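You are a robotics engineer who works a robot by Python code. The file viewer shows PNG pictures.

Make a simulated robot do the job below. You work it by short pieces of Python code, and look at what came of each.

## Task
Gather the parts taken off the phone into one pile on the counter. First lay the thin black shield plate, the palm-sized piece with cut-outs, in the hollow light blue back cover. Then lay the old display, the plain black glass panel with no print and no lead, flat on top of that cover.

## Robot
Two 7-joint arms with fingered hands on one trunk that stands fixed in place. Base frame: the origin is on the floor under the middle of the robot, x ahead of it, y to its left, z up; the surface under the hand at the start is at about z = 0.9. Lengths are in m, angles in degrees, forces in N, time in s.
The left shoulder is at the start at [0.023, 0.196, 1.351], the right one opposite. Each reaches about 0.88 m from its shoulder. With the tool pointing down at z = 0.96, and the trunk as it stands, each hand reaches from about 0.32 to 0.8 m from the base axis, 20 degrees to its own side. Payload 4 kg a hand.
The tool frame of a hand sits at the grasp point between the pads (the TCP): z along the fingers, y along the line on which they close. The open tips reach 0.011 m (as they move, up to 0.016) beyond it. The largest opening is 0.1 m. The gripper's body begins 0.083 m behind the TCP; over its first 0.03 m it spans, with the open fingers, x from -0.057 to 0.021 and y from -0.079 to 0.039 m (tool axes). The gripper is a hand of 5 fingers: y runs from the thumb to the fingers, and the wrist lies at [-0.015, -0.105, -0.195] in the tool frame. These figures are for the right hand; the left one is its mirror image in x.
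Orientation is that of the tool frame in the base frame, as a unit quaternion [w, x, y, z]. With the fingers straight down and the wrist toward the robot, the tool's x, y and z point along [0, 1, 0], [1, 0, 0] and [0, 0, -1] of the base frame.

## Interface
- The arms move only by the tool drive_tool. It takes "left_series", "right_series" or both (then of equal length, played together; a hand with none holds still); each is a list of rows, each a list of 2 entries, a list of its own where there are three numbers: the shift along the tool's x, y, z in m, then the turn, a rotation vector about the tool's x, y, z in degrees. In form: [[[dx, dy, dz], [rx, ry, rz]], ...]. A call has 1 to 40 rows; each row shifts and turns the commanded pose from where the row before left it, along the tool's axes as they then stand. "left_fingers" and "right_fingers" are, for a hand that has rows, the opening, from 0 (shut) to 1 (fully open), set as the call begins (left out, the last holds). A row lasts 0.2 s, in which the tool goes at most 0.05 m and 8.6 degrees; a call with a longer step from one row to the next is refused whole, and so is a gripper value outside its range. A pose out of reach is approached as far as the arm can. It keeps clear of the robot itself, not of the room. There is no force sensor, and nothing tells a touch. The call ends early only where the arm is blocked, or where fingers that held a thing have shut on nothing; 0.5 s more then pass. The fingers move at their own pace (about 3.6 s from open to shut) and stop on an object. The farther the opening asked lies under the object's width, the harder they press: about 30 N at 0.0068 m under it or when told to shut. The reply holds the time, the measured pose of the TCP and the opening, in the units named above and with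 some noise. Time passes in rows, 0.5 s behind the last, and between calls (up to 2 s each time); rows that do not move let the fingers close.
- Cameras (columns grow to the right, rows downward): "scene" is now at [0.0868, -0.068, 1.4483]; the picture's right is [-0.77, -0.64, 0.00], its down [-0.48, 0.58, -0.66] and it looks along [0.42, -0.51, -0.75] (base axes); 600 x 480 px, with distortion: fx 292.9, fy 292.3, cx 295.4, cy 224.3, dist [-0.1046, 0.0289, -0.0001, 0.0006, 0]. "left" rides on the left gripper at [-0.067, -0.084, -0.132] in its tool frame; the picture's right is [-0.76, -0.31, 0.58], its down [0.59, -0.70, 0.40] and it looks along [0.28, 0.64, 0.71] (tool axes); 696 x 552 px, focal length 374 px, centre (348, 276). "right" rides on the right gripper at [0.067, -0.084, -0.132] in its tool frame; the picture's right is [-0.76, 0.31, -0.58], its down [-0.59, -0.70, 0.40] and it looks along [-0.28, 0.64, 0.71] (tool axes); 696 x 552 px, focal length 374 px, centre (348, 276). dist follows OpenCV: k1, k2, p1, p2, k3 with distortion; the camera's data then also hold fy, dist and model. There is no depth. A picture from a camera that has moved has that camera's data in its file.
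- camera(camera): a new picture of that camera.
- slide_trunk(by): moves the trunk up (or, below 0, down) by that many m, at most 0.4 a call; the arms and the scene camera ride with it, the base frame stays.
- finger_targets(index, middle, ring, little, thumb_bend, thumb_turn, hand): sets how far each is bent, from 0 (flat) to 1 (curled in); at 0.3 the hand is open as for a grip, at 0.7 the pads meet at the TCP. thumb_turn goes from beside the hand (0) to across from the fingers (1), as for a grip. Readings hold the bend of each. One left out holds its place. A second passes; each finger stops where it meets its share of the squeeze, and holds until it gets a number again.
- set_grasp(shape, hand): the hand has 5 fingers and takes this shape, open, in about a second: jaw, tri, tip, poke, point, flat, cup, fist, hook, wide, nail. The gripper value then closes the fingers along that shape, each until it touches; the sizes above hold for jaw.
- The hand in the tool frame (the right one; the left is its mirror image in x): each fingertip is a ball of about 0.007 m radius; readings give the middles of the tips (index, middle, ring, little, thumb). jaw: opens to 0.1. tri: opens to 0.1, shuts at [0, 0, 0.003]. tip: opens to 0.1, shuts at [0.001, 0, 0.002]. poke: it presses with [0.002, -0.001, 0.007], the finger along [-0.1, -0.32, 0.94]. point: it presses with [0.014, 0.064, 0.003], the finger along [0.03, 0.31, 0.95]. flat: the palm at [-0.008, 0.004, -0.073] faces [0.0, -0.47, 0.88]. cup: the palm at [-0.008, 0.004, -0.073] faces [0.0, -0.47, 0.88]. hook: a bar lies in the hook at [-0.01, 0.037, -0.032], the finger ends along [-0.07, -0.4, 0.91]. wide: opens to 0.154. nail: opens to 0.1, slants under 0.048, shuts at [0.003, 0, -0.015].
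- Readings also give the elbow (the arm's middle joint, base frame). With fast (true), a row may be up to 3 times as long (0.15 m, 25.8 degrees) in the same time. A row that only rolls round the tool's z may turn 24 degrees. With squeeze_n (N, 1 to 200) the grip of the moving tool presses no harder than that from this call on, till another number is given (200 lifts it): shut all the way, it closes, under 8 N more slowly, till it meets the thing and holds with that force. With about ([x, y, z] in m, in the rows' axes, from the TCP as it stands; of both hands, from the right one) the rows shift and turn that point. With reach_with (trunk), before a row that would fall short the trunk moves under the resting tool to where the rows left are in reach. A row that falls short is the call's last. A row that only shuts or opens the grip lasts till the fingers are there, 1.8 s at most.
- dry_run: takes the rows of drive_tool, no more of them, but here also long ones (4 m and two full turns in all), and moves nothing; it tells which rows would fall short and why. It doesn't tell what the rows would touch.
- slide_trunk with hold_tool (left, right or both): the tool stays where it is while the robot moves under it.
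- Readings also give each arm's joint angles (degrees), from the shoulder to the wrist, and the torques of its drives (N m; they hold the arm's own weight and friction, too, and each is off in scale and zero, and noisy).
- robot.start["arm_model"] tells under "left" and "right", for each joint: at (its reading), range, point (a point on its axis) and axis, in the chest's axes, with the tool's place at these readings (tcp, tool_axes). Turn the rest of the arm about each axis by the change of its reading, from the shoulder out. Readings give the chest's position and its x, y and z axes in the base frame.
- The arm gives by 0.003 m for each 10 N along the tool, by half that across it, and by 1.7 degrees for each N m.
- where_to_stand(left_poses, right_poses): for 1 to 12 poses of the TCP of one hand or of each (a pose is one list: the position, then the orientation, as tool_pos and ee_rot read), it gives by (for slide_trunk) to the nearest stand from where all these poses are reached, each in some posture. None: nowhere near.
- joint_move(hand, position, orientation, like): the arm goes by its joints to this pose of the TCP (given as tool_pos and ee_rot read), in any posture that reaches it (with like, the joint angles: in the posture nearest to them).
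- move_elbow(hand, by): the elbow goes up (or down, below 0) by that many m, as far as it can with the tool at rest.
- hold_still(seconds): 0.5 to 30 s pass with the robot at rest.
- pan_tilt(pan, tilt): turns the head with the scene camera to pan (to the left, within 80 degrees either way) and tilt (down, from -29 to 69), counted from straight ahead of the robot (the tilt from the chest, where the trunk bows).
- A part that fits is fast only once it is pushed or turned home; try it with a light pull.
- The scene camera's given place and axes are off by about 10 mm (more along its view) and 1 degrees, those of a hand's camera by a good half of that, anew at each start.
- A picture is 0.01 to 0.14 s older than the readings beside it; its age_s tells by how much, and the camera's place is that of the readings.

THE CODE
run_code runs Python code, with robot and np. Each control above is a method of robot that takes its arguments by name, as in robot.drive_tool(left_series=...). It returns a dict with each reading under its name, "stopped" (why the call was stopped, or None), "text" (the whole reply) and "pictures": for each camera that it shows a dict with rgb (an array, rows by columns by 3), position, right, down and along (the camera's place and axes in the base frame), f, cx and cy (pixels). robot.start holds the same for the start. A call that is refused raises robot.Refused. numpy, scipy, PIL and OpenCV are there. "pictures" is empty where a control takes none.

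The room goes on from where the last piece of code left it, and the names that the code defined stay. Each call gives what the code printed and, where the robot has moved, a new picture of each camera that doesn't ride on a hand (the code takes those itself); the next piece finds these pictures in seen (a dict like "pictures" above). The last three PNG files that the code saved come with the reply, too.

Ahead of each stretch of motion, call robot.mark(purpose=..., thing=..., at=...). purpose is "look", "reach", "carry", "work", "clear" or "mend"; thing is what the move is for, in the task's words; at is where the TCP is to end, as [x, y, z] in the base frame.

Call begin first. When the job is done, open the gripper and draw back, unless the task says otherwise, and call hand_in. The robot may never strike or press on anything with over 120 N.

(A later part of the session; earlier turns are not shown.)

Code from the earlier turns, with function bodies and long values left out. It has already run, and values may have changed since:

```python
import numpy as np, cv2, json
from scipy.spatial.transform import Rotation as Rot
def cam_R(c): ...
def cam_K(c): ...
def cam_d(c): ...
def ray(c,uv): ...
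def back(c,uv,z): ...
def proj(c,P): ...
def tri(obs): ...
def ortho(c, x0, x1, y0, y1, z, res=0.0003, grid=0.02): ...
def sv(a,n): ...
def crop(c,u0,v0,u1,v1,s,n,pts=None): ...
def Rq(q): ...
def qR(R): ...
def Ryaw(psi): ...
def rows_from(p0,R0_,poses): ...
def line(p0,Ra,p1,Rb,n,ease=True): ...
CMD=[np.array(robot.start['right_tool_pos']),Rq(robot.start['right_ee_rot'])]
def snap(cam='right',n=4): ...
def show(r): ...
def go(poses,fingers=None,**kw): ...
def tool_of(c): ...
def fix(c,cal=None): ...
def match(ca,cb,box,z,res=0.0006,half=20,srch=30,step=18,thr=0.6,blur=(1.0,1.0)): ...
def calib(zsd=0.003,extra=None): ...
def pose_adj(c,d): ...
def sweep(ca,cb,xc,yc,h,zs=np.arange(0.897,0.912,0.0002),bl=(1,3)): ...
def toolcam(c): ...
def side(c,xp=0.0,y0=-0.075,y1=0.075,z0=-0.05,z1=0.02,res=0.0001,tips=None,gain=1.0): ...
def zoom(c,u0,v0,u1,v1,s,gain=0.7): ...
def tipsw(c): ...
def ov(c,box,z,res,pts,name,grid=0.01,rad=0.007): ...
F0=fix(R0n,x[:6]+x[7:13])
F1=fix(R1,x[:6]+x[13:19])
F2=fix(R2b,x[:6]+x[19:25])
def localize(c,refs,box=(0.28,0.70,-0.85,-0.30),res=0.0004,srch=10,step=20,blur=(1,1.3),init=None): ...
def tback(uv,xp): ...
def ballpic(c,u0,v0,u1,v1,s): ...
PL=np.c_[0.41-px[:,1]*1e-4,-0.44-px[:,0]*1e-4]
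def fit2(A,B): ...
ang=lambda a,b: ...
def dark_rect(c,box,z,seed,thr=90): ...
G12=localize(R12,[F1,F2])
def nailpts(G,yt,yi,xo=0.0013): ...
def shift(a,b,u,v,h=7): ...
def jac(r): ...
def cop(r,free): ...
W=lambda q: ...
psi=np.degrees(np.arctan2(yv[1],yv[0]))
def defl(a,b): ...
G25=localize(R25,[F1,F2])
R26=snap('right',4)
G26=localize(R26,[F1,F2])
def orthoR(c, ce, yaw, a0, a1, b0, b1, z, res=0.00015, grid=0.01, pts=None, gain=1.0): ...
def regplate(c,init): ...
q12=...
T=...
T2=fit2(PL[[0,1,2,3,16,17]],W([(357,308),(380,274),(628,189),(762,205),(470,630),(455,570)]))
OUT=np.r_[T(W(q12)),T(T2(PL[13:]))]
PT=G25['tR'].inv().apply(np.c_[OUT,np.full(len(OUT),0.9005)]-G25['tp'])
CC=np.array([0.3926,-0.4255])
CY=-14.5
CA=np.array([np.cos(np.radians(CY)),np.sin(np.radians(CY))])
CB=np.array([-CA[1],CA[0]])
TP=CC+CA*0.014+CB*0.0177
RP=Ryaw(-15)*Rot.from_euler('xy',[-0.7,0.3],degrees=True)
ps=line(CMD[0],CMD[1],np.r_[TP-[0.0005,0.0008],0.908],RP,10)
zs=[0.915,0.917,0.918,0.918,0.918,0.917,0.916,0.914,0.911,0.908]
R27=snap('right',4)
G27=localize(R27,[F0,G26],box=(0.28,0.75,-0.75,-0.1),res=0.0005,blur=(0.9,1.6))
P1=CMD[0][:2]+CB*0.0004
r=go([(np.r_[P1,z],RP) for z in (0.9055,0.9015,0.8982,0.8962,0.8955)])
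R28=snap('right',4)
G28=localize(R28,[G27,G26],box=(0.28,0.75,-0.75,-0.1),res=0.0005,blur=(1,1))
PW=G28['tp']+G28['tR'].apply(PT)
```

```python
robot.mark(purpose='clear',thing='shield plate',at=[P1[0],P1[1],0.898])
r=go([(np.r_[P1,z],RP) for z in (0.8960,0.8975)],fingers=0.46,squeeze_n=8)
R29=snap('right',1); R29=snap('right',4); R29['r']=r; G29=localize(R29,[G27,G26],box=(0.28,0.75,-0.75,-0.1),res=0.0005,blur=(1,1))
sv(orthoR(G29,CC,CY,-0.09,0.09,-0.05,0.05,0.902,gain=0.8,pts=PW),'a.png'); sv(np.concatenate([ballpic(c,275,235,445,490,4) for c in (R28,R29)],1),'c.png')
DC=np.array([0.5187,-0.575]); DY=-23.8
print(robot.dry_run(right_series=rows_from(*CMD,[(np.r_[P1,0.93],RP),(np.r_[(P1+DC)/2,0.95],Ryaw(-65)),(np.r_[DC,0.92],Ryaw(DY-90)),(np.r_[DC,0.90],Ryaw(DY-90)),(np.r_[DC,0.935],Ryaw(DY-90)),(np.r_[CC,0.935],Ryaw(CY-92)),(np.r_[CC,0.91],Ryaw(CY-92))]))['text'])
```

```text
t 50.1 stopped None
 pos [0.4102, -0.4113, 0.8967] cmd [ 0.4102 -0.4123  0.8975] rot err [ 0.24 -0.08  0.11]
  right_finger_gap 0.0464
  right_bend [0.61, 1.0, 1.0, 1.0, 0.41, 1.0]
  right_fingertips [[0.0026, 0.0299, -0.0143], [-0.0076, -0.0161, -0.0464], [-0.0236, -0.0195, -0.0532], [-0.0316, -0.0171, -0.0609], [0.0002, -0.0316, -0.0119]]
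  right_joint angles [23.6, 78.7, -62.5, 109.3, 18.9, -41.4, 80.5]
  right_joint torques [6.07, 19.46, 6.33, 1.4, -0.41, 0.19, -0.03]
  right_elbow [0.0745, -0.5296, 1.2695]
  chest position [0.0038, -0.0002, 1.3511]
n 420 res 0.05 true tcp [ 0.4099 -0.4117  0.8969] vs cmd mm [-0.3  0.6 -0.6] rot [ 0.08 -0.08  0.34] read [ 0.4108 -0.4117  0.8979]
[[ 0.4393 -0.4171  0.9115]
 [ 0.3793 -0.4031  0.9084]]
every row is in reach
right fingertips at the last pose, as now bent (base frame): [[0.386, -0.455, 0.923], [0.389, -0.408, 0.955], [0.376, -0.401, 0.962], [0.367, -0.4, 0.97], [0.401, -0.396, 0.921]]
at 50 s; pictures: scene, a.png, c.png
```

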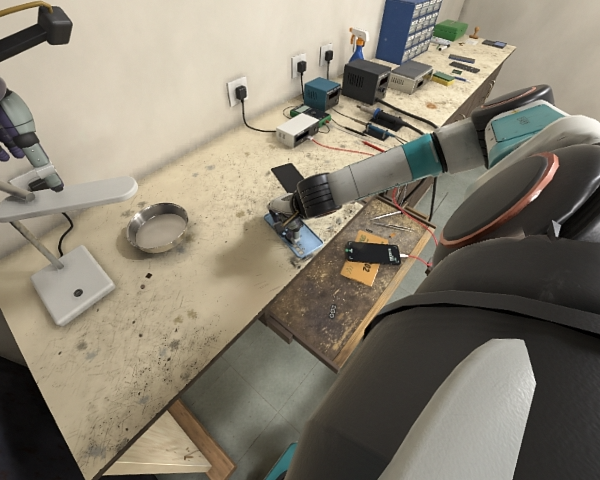

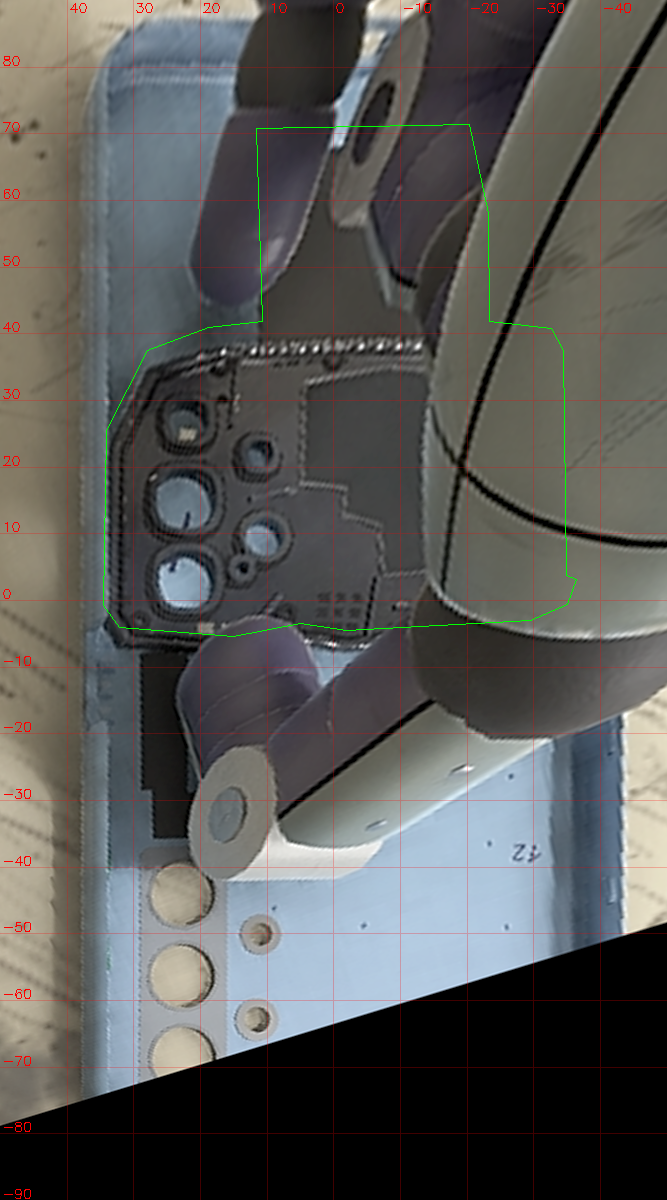

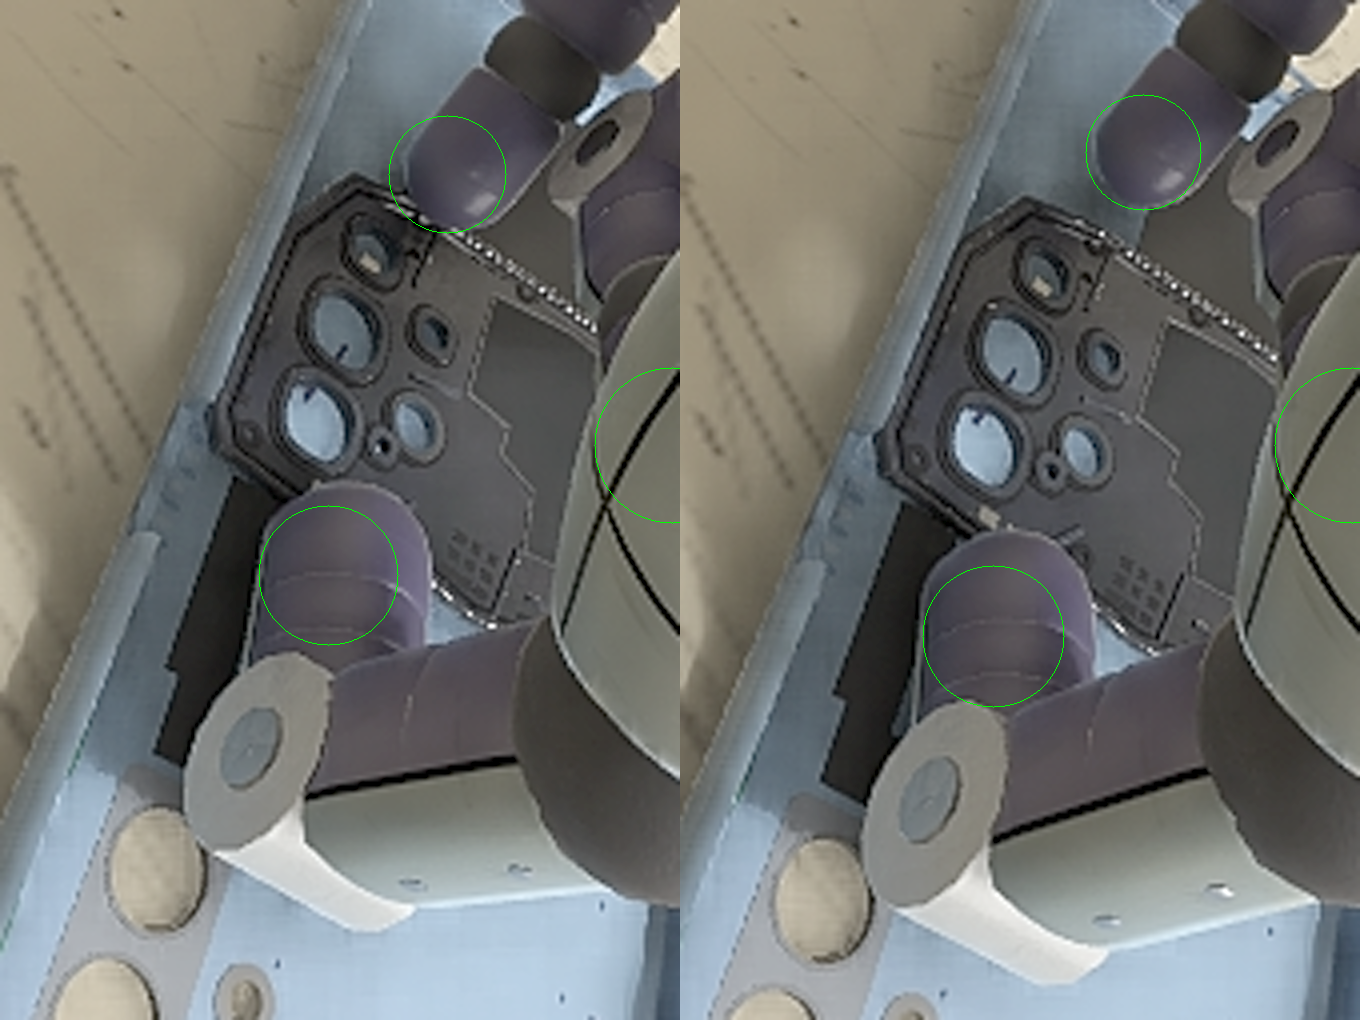

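```python
RDs=Ryaw(DY-90+0.2)*Rot.from_euler('xy',[1.0,0.3],degrees=True)
dyv=Ryaw(DY-90).apply([0,1,0])[:2]; dxv=Ryaw(DY-90).apply([1,0,0])[:2]
GDp=DC+dyv*0.0008-np.array([0.0003,0.0008])
robot.mark(purpose='reach',thing='old display',at=[GDp[0],GDp[1],0.904])
p0=CMD[0].copy()
ps=line(p0,CMD[1],np.r_[GDp,0.918],RDs,15)
zs=[0.925,0.934,0.940,0.944,0.946,0.947,0.947,0.946,0.944,0.941,0.937,0.932,0.927,0.922,0.918]
poses=[(p0+[0,0,0.006],CMD[1]),(p0+[0,0,0.016],CMD[1])]+[(np.r_[p[:2],z],R) for (p,R),z in zip(ps,zs)]
r=go(poses,fingers=0.68)
R30=snap('right',1); R30=snap('right',4); R30['r']=r; G30=localize(R30,[F1,F2],box=(0.28,0.75,-0.9,-0.4),res=0.0005,blur=(1,1.3))
sv(orthoR(G30,DC,DY,-0.09,0.09,-0.06,0.06,0.902,gain=0.8,pts=G30['tips']),'a.png'); sv(R30['rgb'],'b.png')
S3=snap('scene',4); sv(zoom(S3,245,190,345,275,10,1),'c.png')
```

```text
t 54.0 stopped None
 pos [0.5185, -0.577, 0.918] cmd [ 0.5181 -0.5765  0.918 ] rot err [-0.17 -0.24 -0.17]
  right_finger_gap 0.0685
  right_bend [0.45, 0.91, 0.93, 0.95, 0.39, 1.0]
  right_fingertips [[-0.0002, 0.0412, 0.0001], [-0.0079, -0.0129, -0.033], [-0.0236, -0.0168, -0.041], [-0.0335, -0.0164, -0.0487], [-0.0023, -0.0413, 0.0002]]
  right_joint angles [52.4, 42.9, -51.5, 42.2, 29.7, -88.6, 111.0]
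  right_joint torques [12.08, 12.73, 3.88, 1.89, -0.69, -0.27, 0.05]
  right_elbow [0.2456, -0.4131, 1.1981]
  chest position [0.0038, -0.0003, 1.351]
n 602 res 0.05 true tcp [ 0.52   -0.5774  0.917 ] vs cmd mm [ 1.9 -0.8 -1. ] rot [-0.34 -0.11 -0.07] read [ 0.5205 -0.5769  0.9181]
[[ 0.5033 -0.615   0.9164]
 [ 0.5343 -0.5386  0.9173]]
at 54 s; pictures: scene, a.png, b.png, c.png
```

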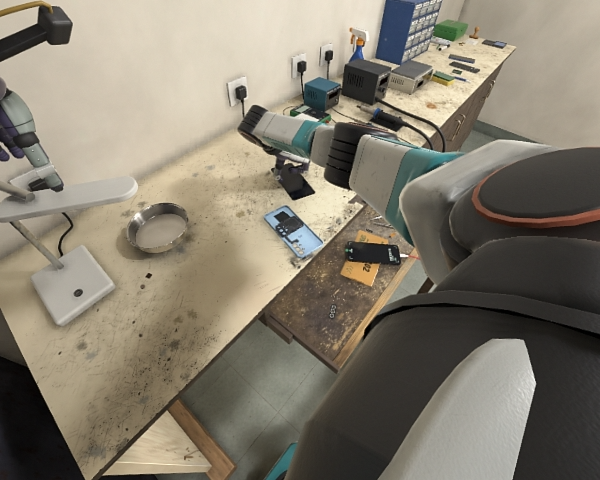

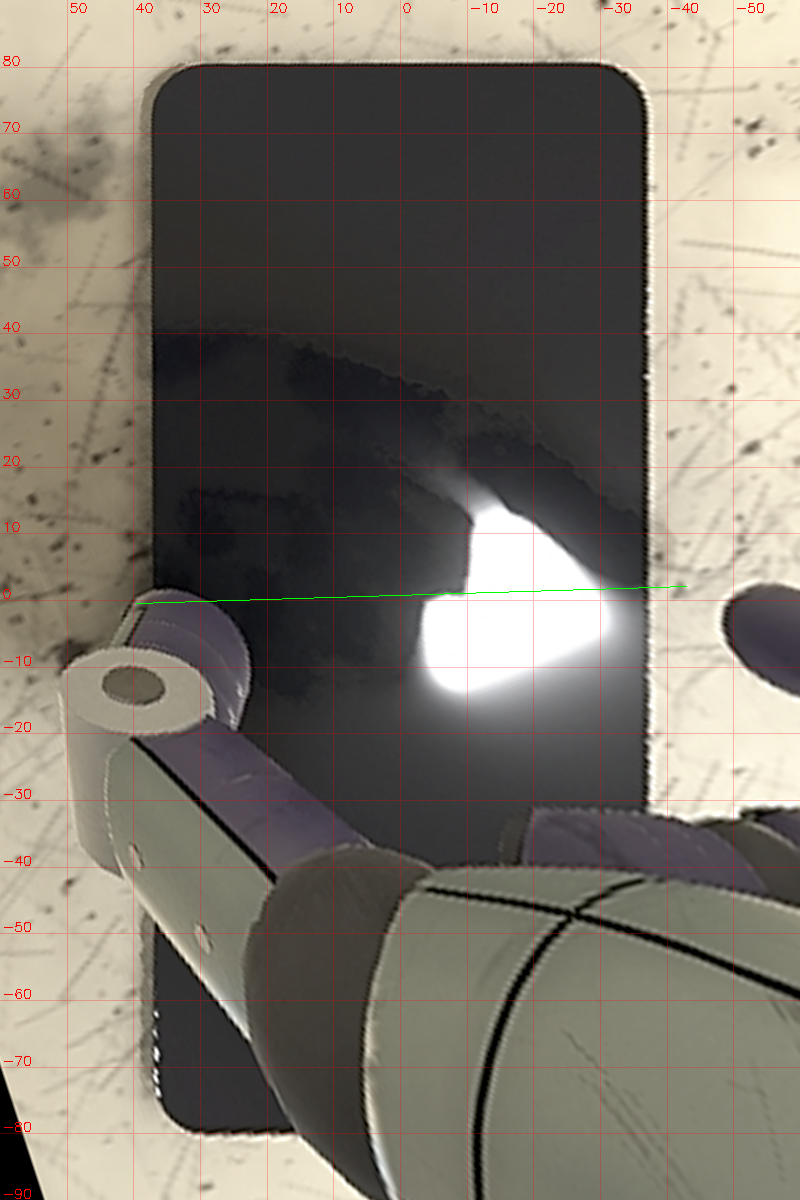

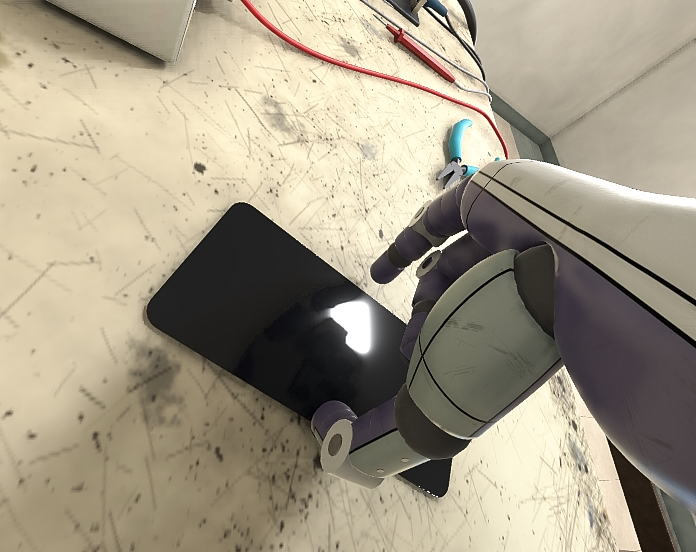

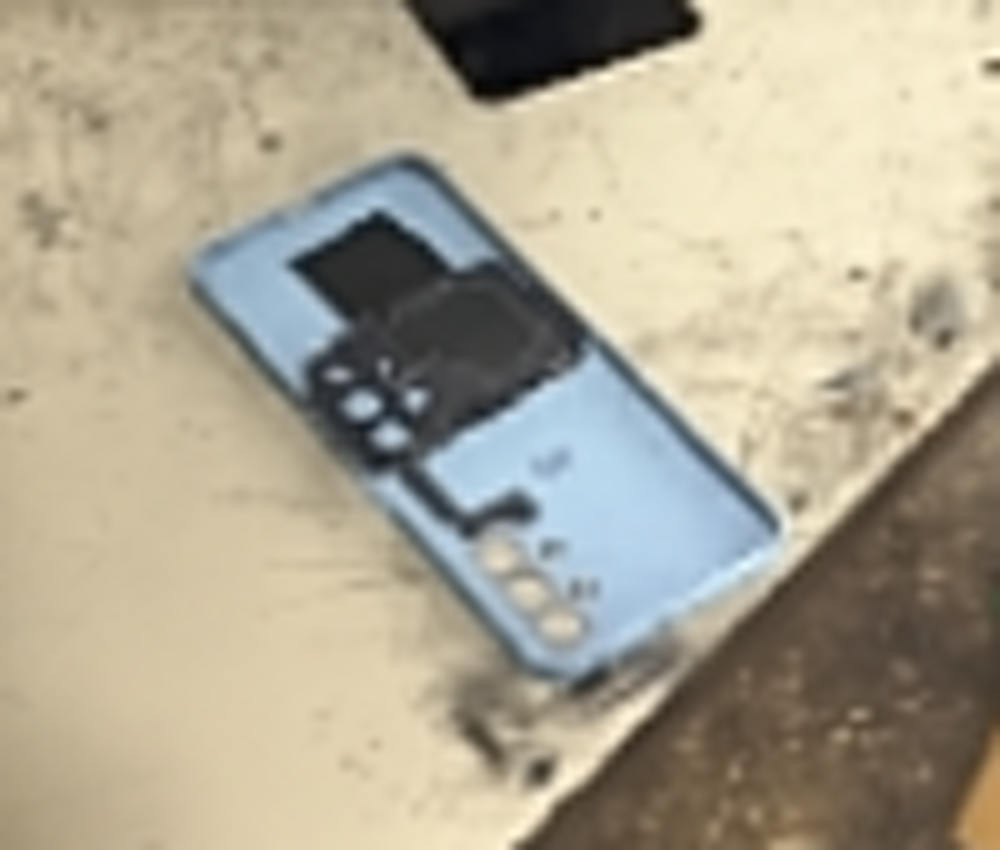

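```python
GDp=CMD[0][:2]-dyv*0.0018-dxv*0.0022
def RDt(t): return Ryaw(DY-90+0.1)*Rot.from_euler('xy',[t,0.2],degrees=True)
r=go([(np.r_[GDp,z],RDt(1.3)) for z in (0.9145,0.9095,0.9062)])
R31=snap('right',1); R31=snap('right',4); R31['r']=r; G31=localize(R31,[F1,G30],box=(0.28,0.75,-0.9,-0.4),res=0.0005,blur=(1,1.2)); cop(r,[R30['r']])
def defl2(a,b): print('thumb disc',shift(a,b,335,447,12),'thumb pad',shift(a,b,335,412,8),'index ring',shift(a,b,396,257,9),'index prox',shift(a,b,412,242,9))
defl2(R30,R31)
sv(orthoR(G31,DC,DY,-0.04,0.04,-0.06,0.06,0.902,res=0.0001,gain=0.8,pts=G31['tips']),'a.png'); sv(np.concatenate([ballpic(c,275,225,445,490,4) for c in (R30,R31)],1),'c.png')
```

```text
t 54.9 stopped None
 pos [0.5178, -0.5752, 0.9078] cmd [ 0.5168 -0.574   0.9062] rot err [-0.2   0.04 -0.16]
  right_finger_gap 0.0685
  right_bend [0.45, 0.91, 0.93, 0.95, 0.39, 1.0]
  right_fingertips [[-0.0002, 0.0412, 0.0001], [-0.0079, -0.0129, -0.033], [-0.0236, -0.0168, -0.041], [-0.0335, -0.0164, -0.0487], [-0.0023, -0.0413, 0.0002]]
  right_joint angles [51.8, 42.0, -51.2, 40.9, 29.5, -87.4, 111.3]
  right_joint torques [10.45, 10.12, 2.83, 1.44, -0.26, -0.11, -0.06]
  right_elbow [0.2471, -0.4071, 1.1971]
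  chest position [0.0032, 0.0004, 1.3511]
n 846 res 0.05 true tcp [ 0.5186 -0.5743  0.9079] vs cmd mm [ 1.8 -0.3  1.7] rot [-0.39  0.01 -0.11] read [ 0.5192 -0.5741  0.9076]
[[ 0.502  -0.612   0.9071]
 [ 0.5331 -0.5356  0.9083]]
F [-0.1  1.2 -5. ] Mx 0.33 sd [0.23 0.41 0.44 0.11] cop y mm -66
thumb disc (1.125, 1.0, 0.99) thumb pad (0.875, 0.875, 0.95) index ring (0.0, -0.125, 0.98) index prox (0.125, 0.0, 0.97)
at 55 s; pictures: scene, a.png, c.png
```

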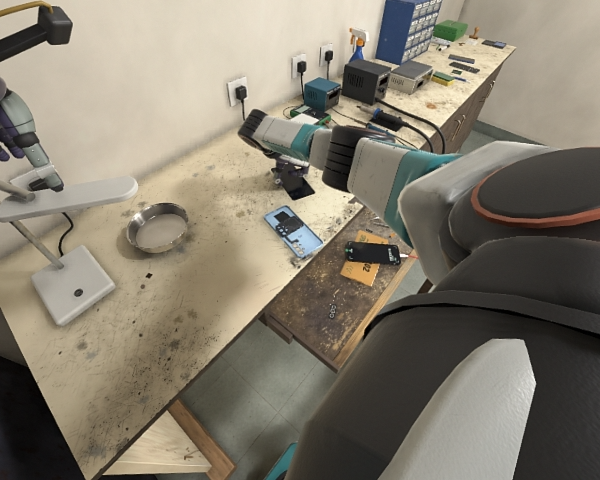

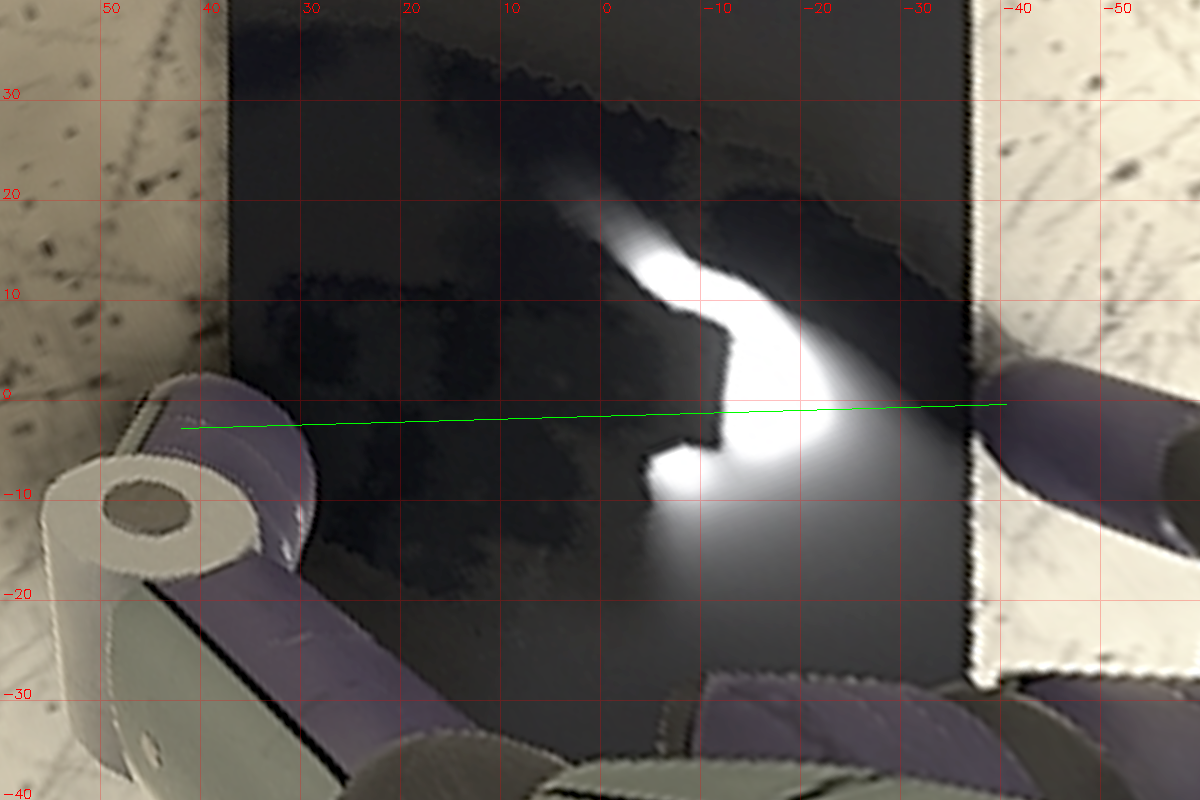

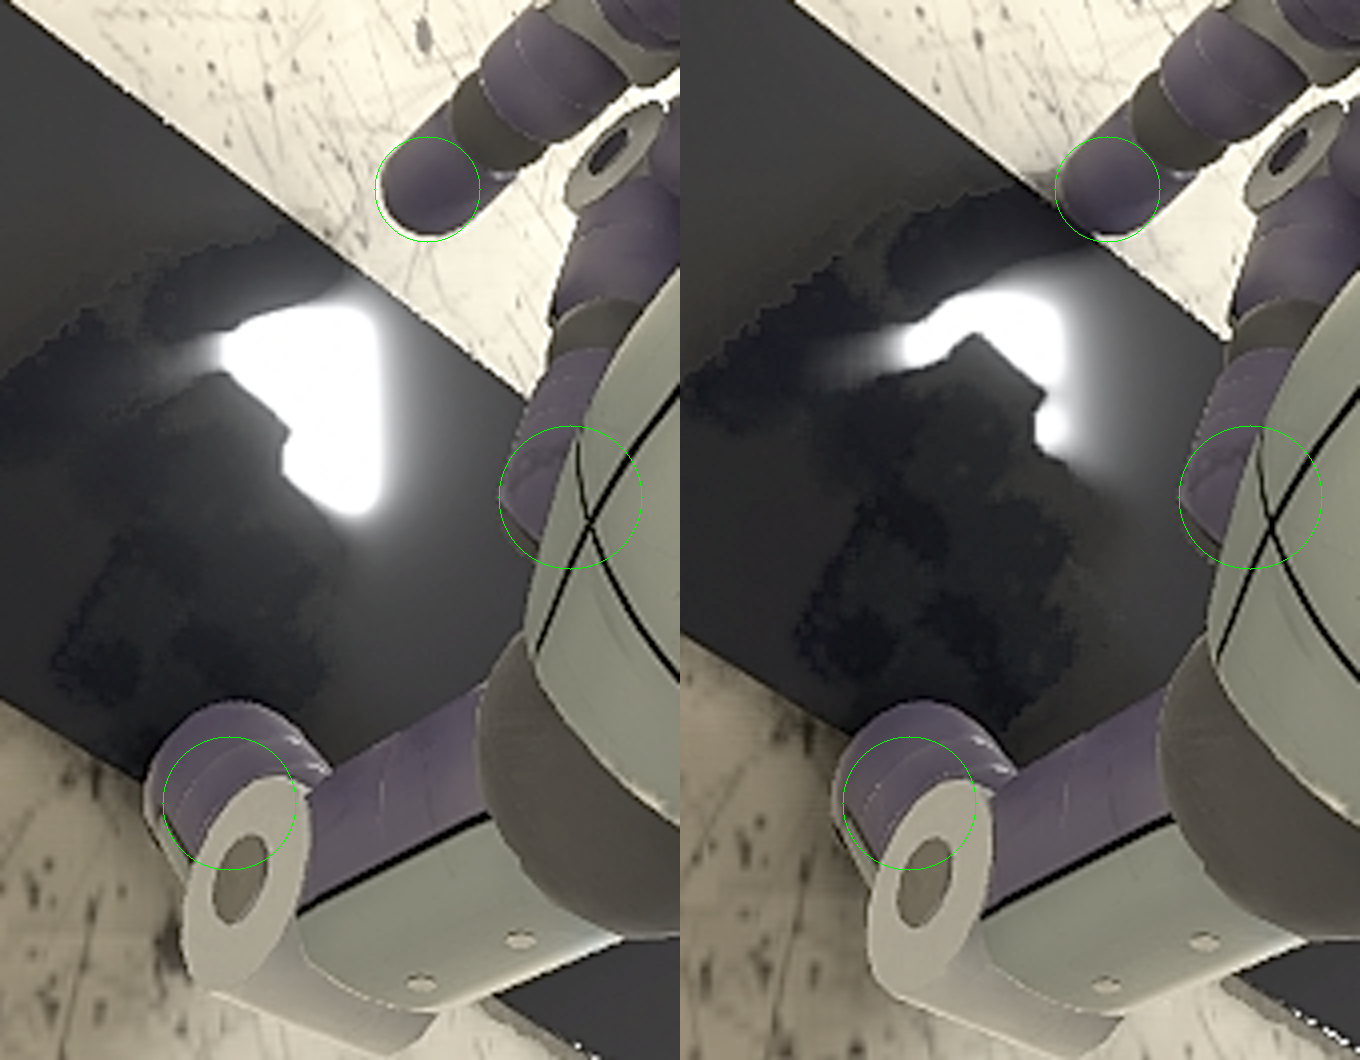

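```python
r=go([(np.r_[GDp,0.9042],RDt(2.0)),(np.r_[GDp,0.9025],RDt(2.4))],fingers=0.645)
R32=snap('right',1); R32=snap('right',4); R32['r']=r; G32=localize(R32,[F1,G30],box=(0.28,0.75,-0.9,-0.4),res=0.0005,blur=(1,1.2)); cop(r,[R30['r']])
sv(orthoR(G32,DC,DY,-0.04,0.04,-0.06,0.06,0.902,res=0.0001,gain=0.8,pts=G32['tips']),'a.png'); sv(np.concatenate([ballpic(c,275,225,445,490,4) for c in (R31,R32)],1),'c.png')
```

```text
t 55.9 stopped None
 pos [0.519, -0.5741, 0.9084] cmd [ 0.5168 -0.574   0.9025] rot err [ 0.23  0.06 -0.38]
  right_finger_gap 0.0678
  right_bend [0.5, 0.96, 0.97, 1.0, 0.44, 1.0]
  right_fingertips [[0.0002, 0.0356, -0.0005], [-0.0078, -0.0147, -0.0399], [-0.0228, -0.0176, -0.047], [-0.0322, -0.0184, -0.0559], [-0.0011, -0.0357, -0.0002]]
  right_joint angles [51.7, 42.3, -50.5, 40.8, 30.3, -86.7, 110.6]
  right_joint torques [7.28, 11.85, 1.74, 0.15, -0.43, 0.26, 0.08]
  right_elbow [0.2466, -0.4089, 1.1962]
  chest position [0.0014, 0.0016, 1.3509]
n 830 res 0.05 true tcp [ 0.5196 -0.5732  0.9079] vs cmd mm [2.8 0.7 5.4] rot [-0.15  0.14 -0.18] read [ 0.5203 -0.5723  0.9083]
[[ 0.5056 -0.606   0.907 ]
 [ 0.5328 -0.5401  0.9095]]
F [ -2.7  -2.2 -12. ] Mx 0.45 sd [0.24 0.41 0.44 0.11] cop y mm -37
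at 56 s; pictures: scene, a.png, c.png
```

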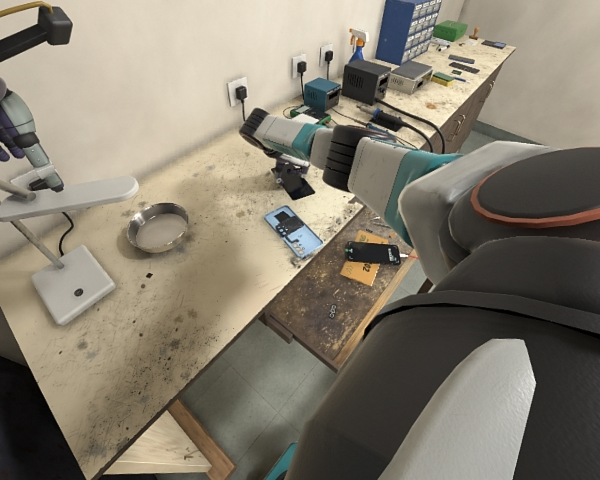

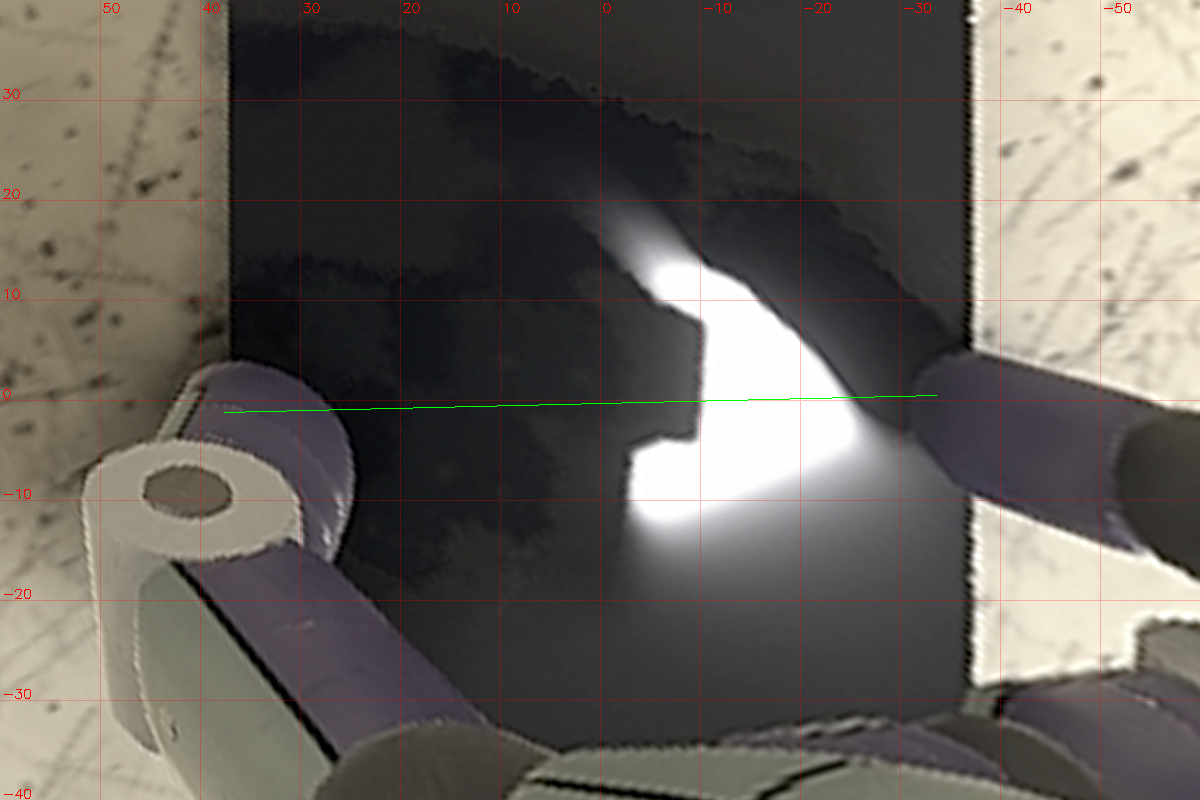

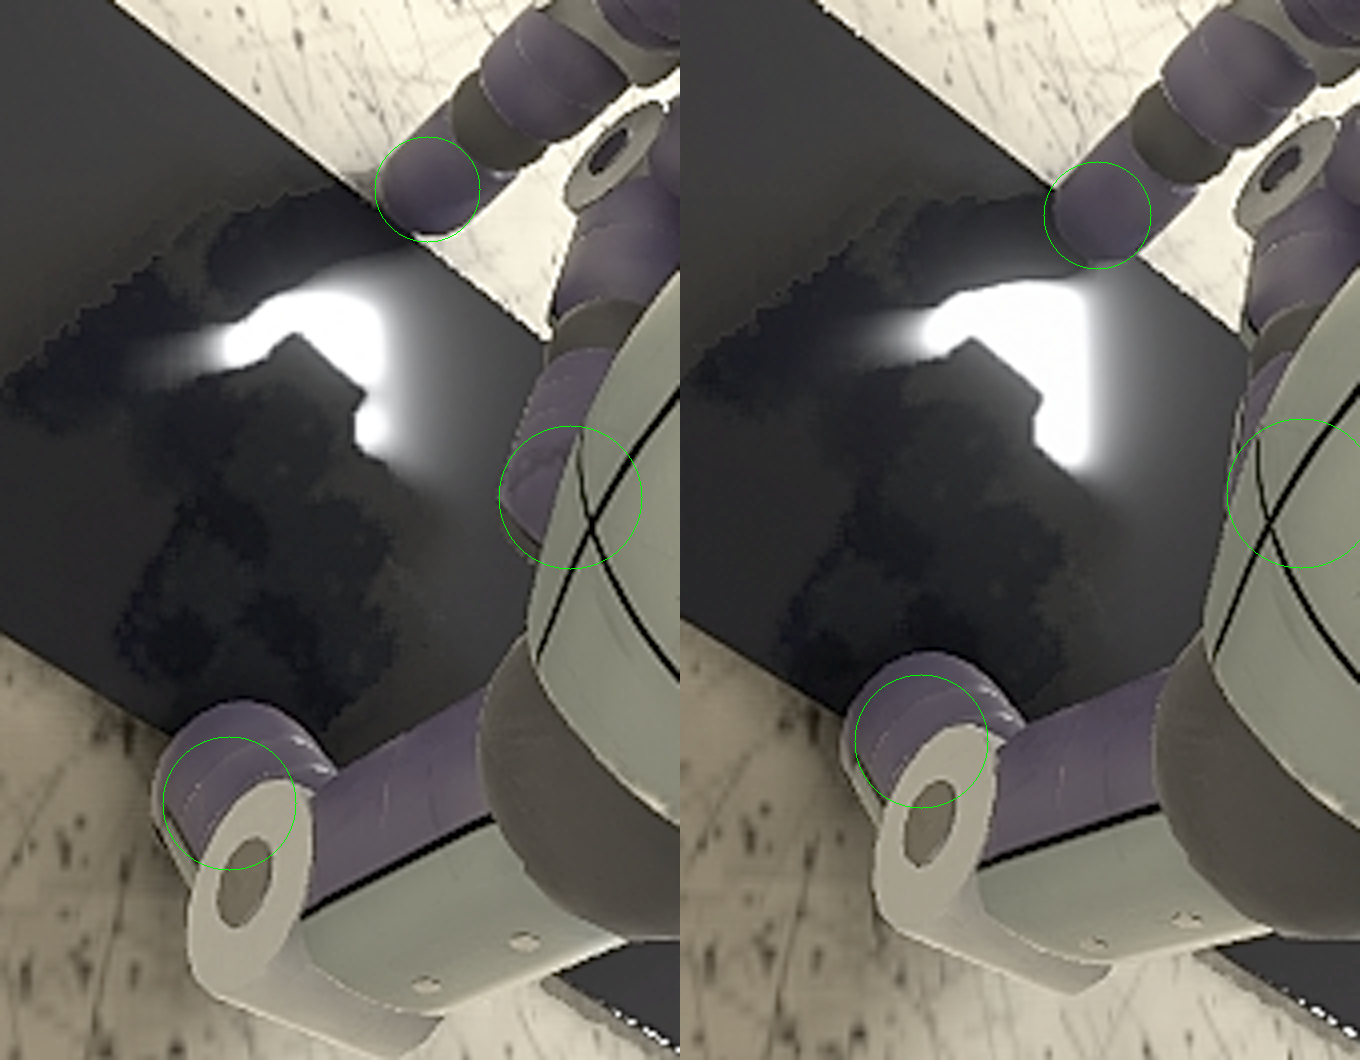

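```python
r=go([(np.r_[GDp,0.9035],RDt(2.4)),(np.r_[GDp,0.9042],RDt(2.4))],fingers=0.59,squeeze_n=8)
R33=snap('right',1); R33=snap('right',4); R33['r']=r; G33=localize(R33,[F1,G30],box=(0.28,0.75,-0.9,-0.4),res=0.0005,blur=(1,1.2)); cop(r,[R30['r']])
sv(orthoR(G33,DC,DY,-0.04,0.04,-0.06,0.06,0.902,res=0.0001,gain=0.8,pts=G33['tips']),'a.png'); sv(np.concatenate([ballpic(c,275,225,445,490,4) for c in (R32,R33)],1),'c.png')
```

```text
t 56.5 stopped None
 pos [0.5187, -0.5738, 0.9083] cmd [ 0.5168 -0.574   0.9042] rot err [ 0.23  0.06 -0.27]
  right_finger_gap 0.0677
  right_bend [0.5, 1.0, 1.0, 1.0, 0.45, 1.0]
  right_fingertips [[0.0006, 0.036, -0.0017], [-0.0078, -0.017, -0.0465], [-0.0228, -0.02, -0.0523], [-0.0319, -0.0178, -0.0612], [-0.0011, -0.0357, -0.0002]]
  right_joint angles [51.4, 42.5, -50.3, 41.5, 30.5, -86.9, 110.7]
  right_joint torques [8.16, 12.58, 1.79, -0.24, -0.87, 0.02, 0.04]
  right_elbow [0.2435, -0.4118, 1.1959]
  chest position [0.0017, 0.0012, 1.3508]
n 824 res 0.05 true tcp [ 0.5192 -0.5729  0.9079] vs cmd mm [2.4 1.  3.7] rot [ 0.04  0.16 -0.24] read [ 0.5188 -0.5722  0.9084]
[[ 0.5054 -0.6062  0.9081]
 [ 0.5324 -0.5398  0.9096]]
F [-2.2 -3.1 -9.8] Mx 0.54 sd [0.24 0.41 0.44 0.11] cop y mm -56
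at 57 s; pictures: scene, a.png, c.png
```

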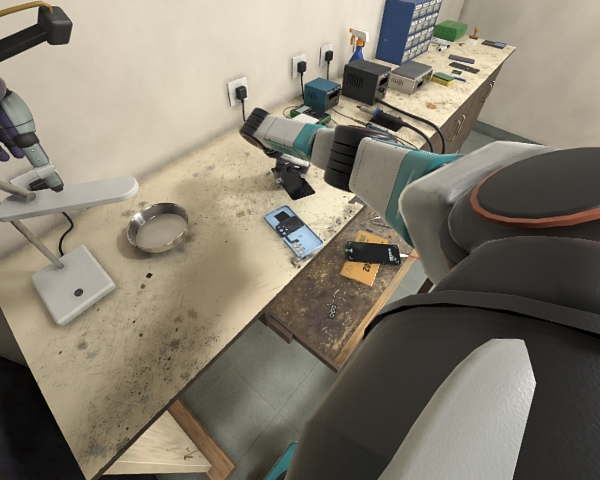

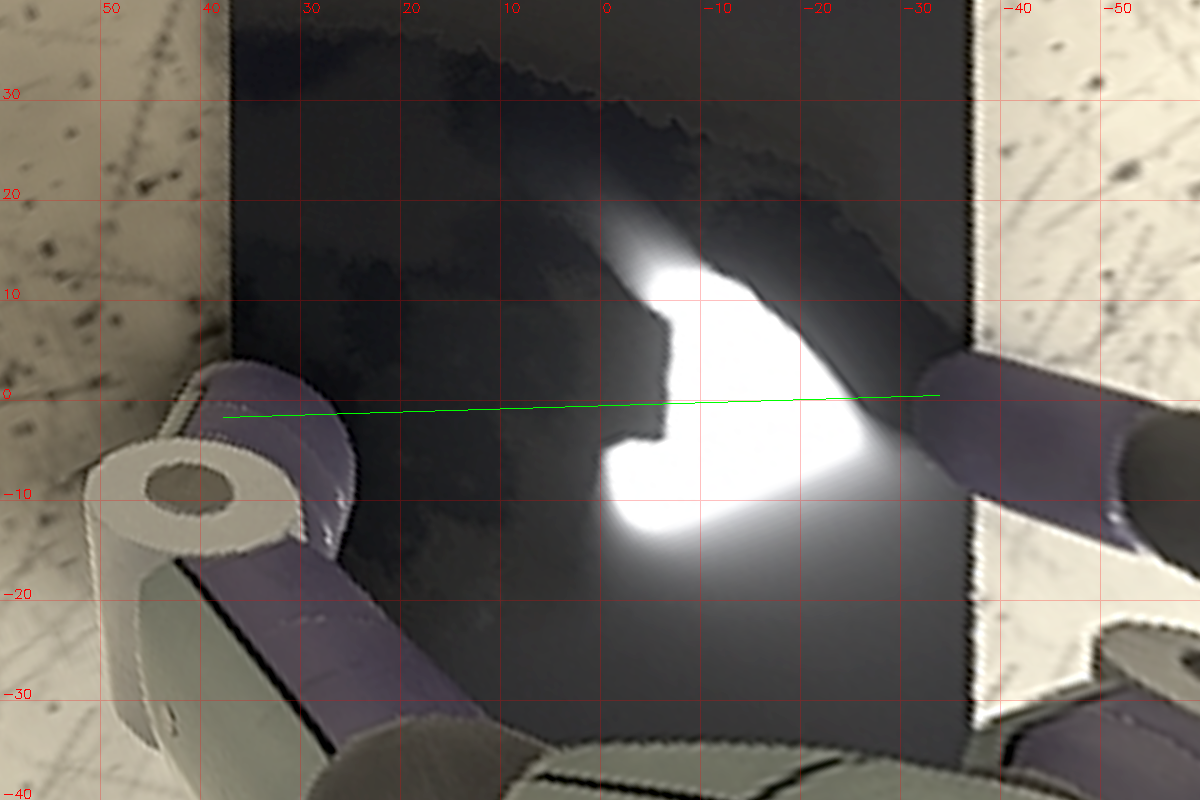

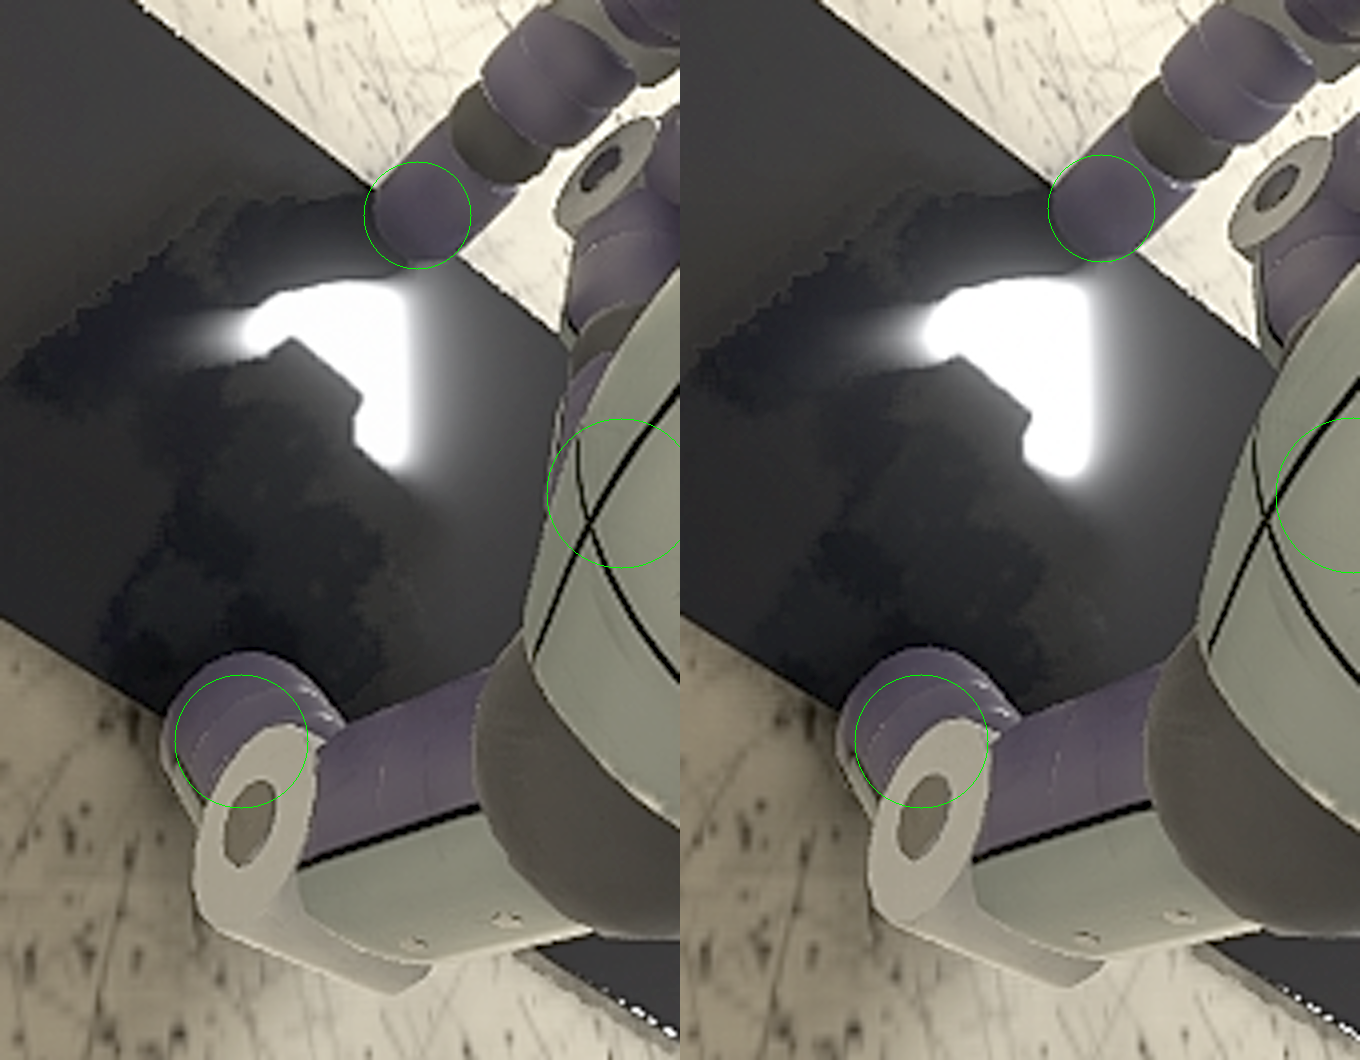

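```python
robot.mark(purpose='carry',thing='old display',at=[0.3905,-0.425,0.916])
r=go([(np.r_[GDp,z],RDt(2.4)) for z in (0.9065,0.9090,0.912,0.916,0.919)])
R34=snap('right',1); R34=snap('right',4); R34['r']=r; G34=localize(R34,[F1,G30],box=(0.28,0.75,-0.9,-0.4),res=0.0005,blur=(1,1.2))
sv(np.concatenate([R33['rgb'],R34['rgb']],1),'a.png'); sv(np.concatenate([ballpic(c,275,225,445,490,4) for c in (R33,R34)],1),'c.png')
```

```text
t 57.8 stopped None
 pos [0.5166, -0.5748, 0.9195] cmd [ 0.5168 -0.574   0.919 ] rot err [-0.26 -0.07 -0.15]
  right_finger_gap 0.0677
  right_bend [0.5, 1.0, 1.0, 1.0, 0.45, 1.0]
  right_fingertips [[0.0006, 0.036, -0.0017], [-0.0076, -0.015, -0.0494], [-0.0226, -0.0195, -0.0553], [-0.0327, -0.017, -0.0626], [-0.0004, -0.0357, 0.0002]]
  right_joint angles [51.4, 43.7, -50.1, 44.2, 30.4, -89.1, 111.1]
  right_joint torques [12.48, 12.51, 3.75, 1.93, -0.72, -0.26, -0.03]
  right_elbow [0.2402, -0.4168, 1.2002]
  chest position [0.0038, -0.0001, 1.3511]
n 853 res 0.05 true tcp [ 0.5181 -0.5746  0.9178] vs cmd mm [ 1.3 -0.6 -1.2] rot [-0.5  -0.02 -0.14] read [ 0.5182 -0.5727  0.9184]
[[ 0.5043 -0.6079  0.9183]
 [ 0.532  -0.5417  0.9188]]
at 58 s; pictures: scene, a.png, c.png
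```

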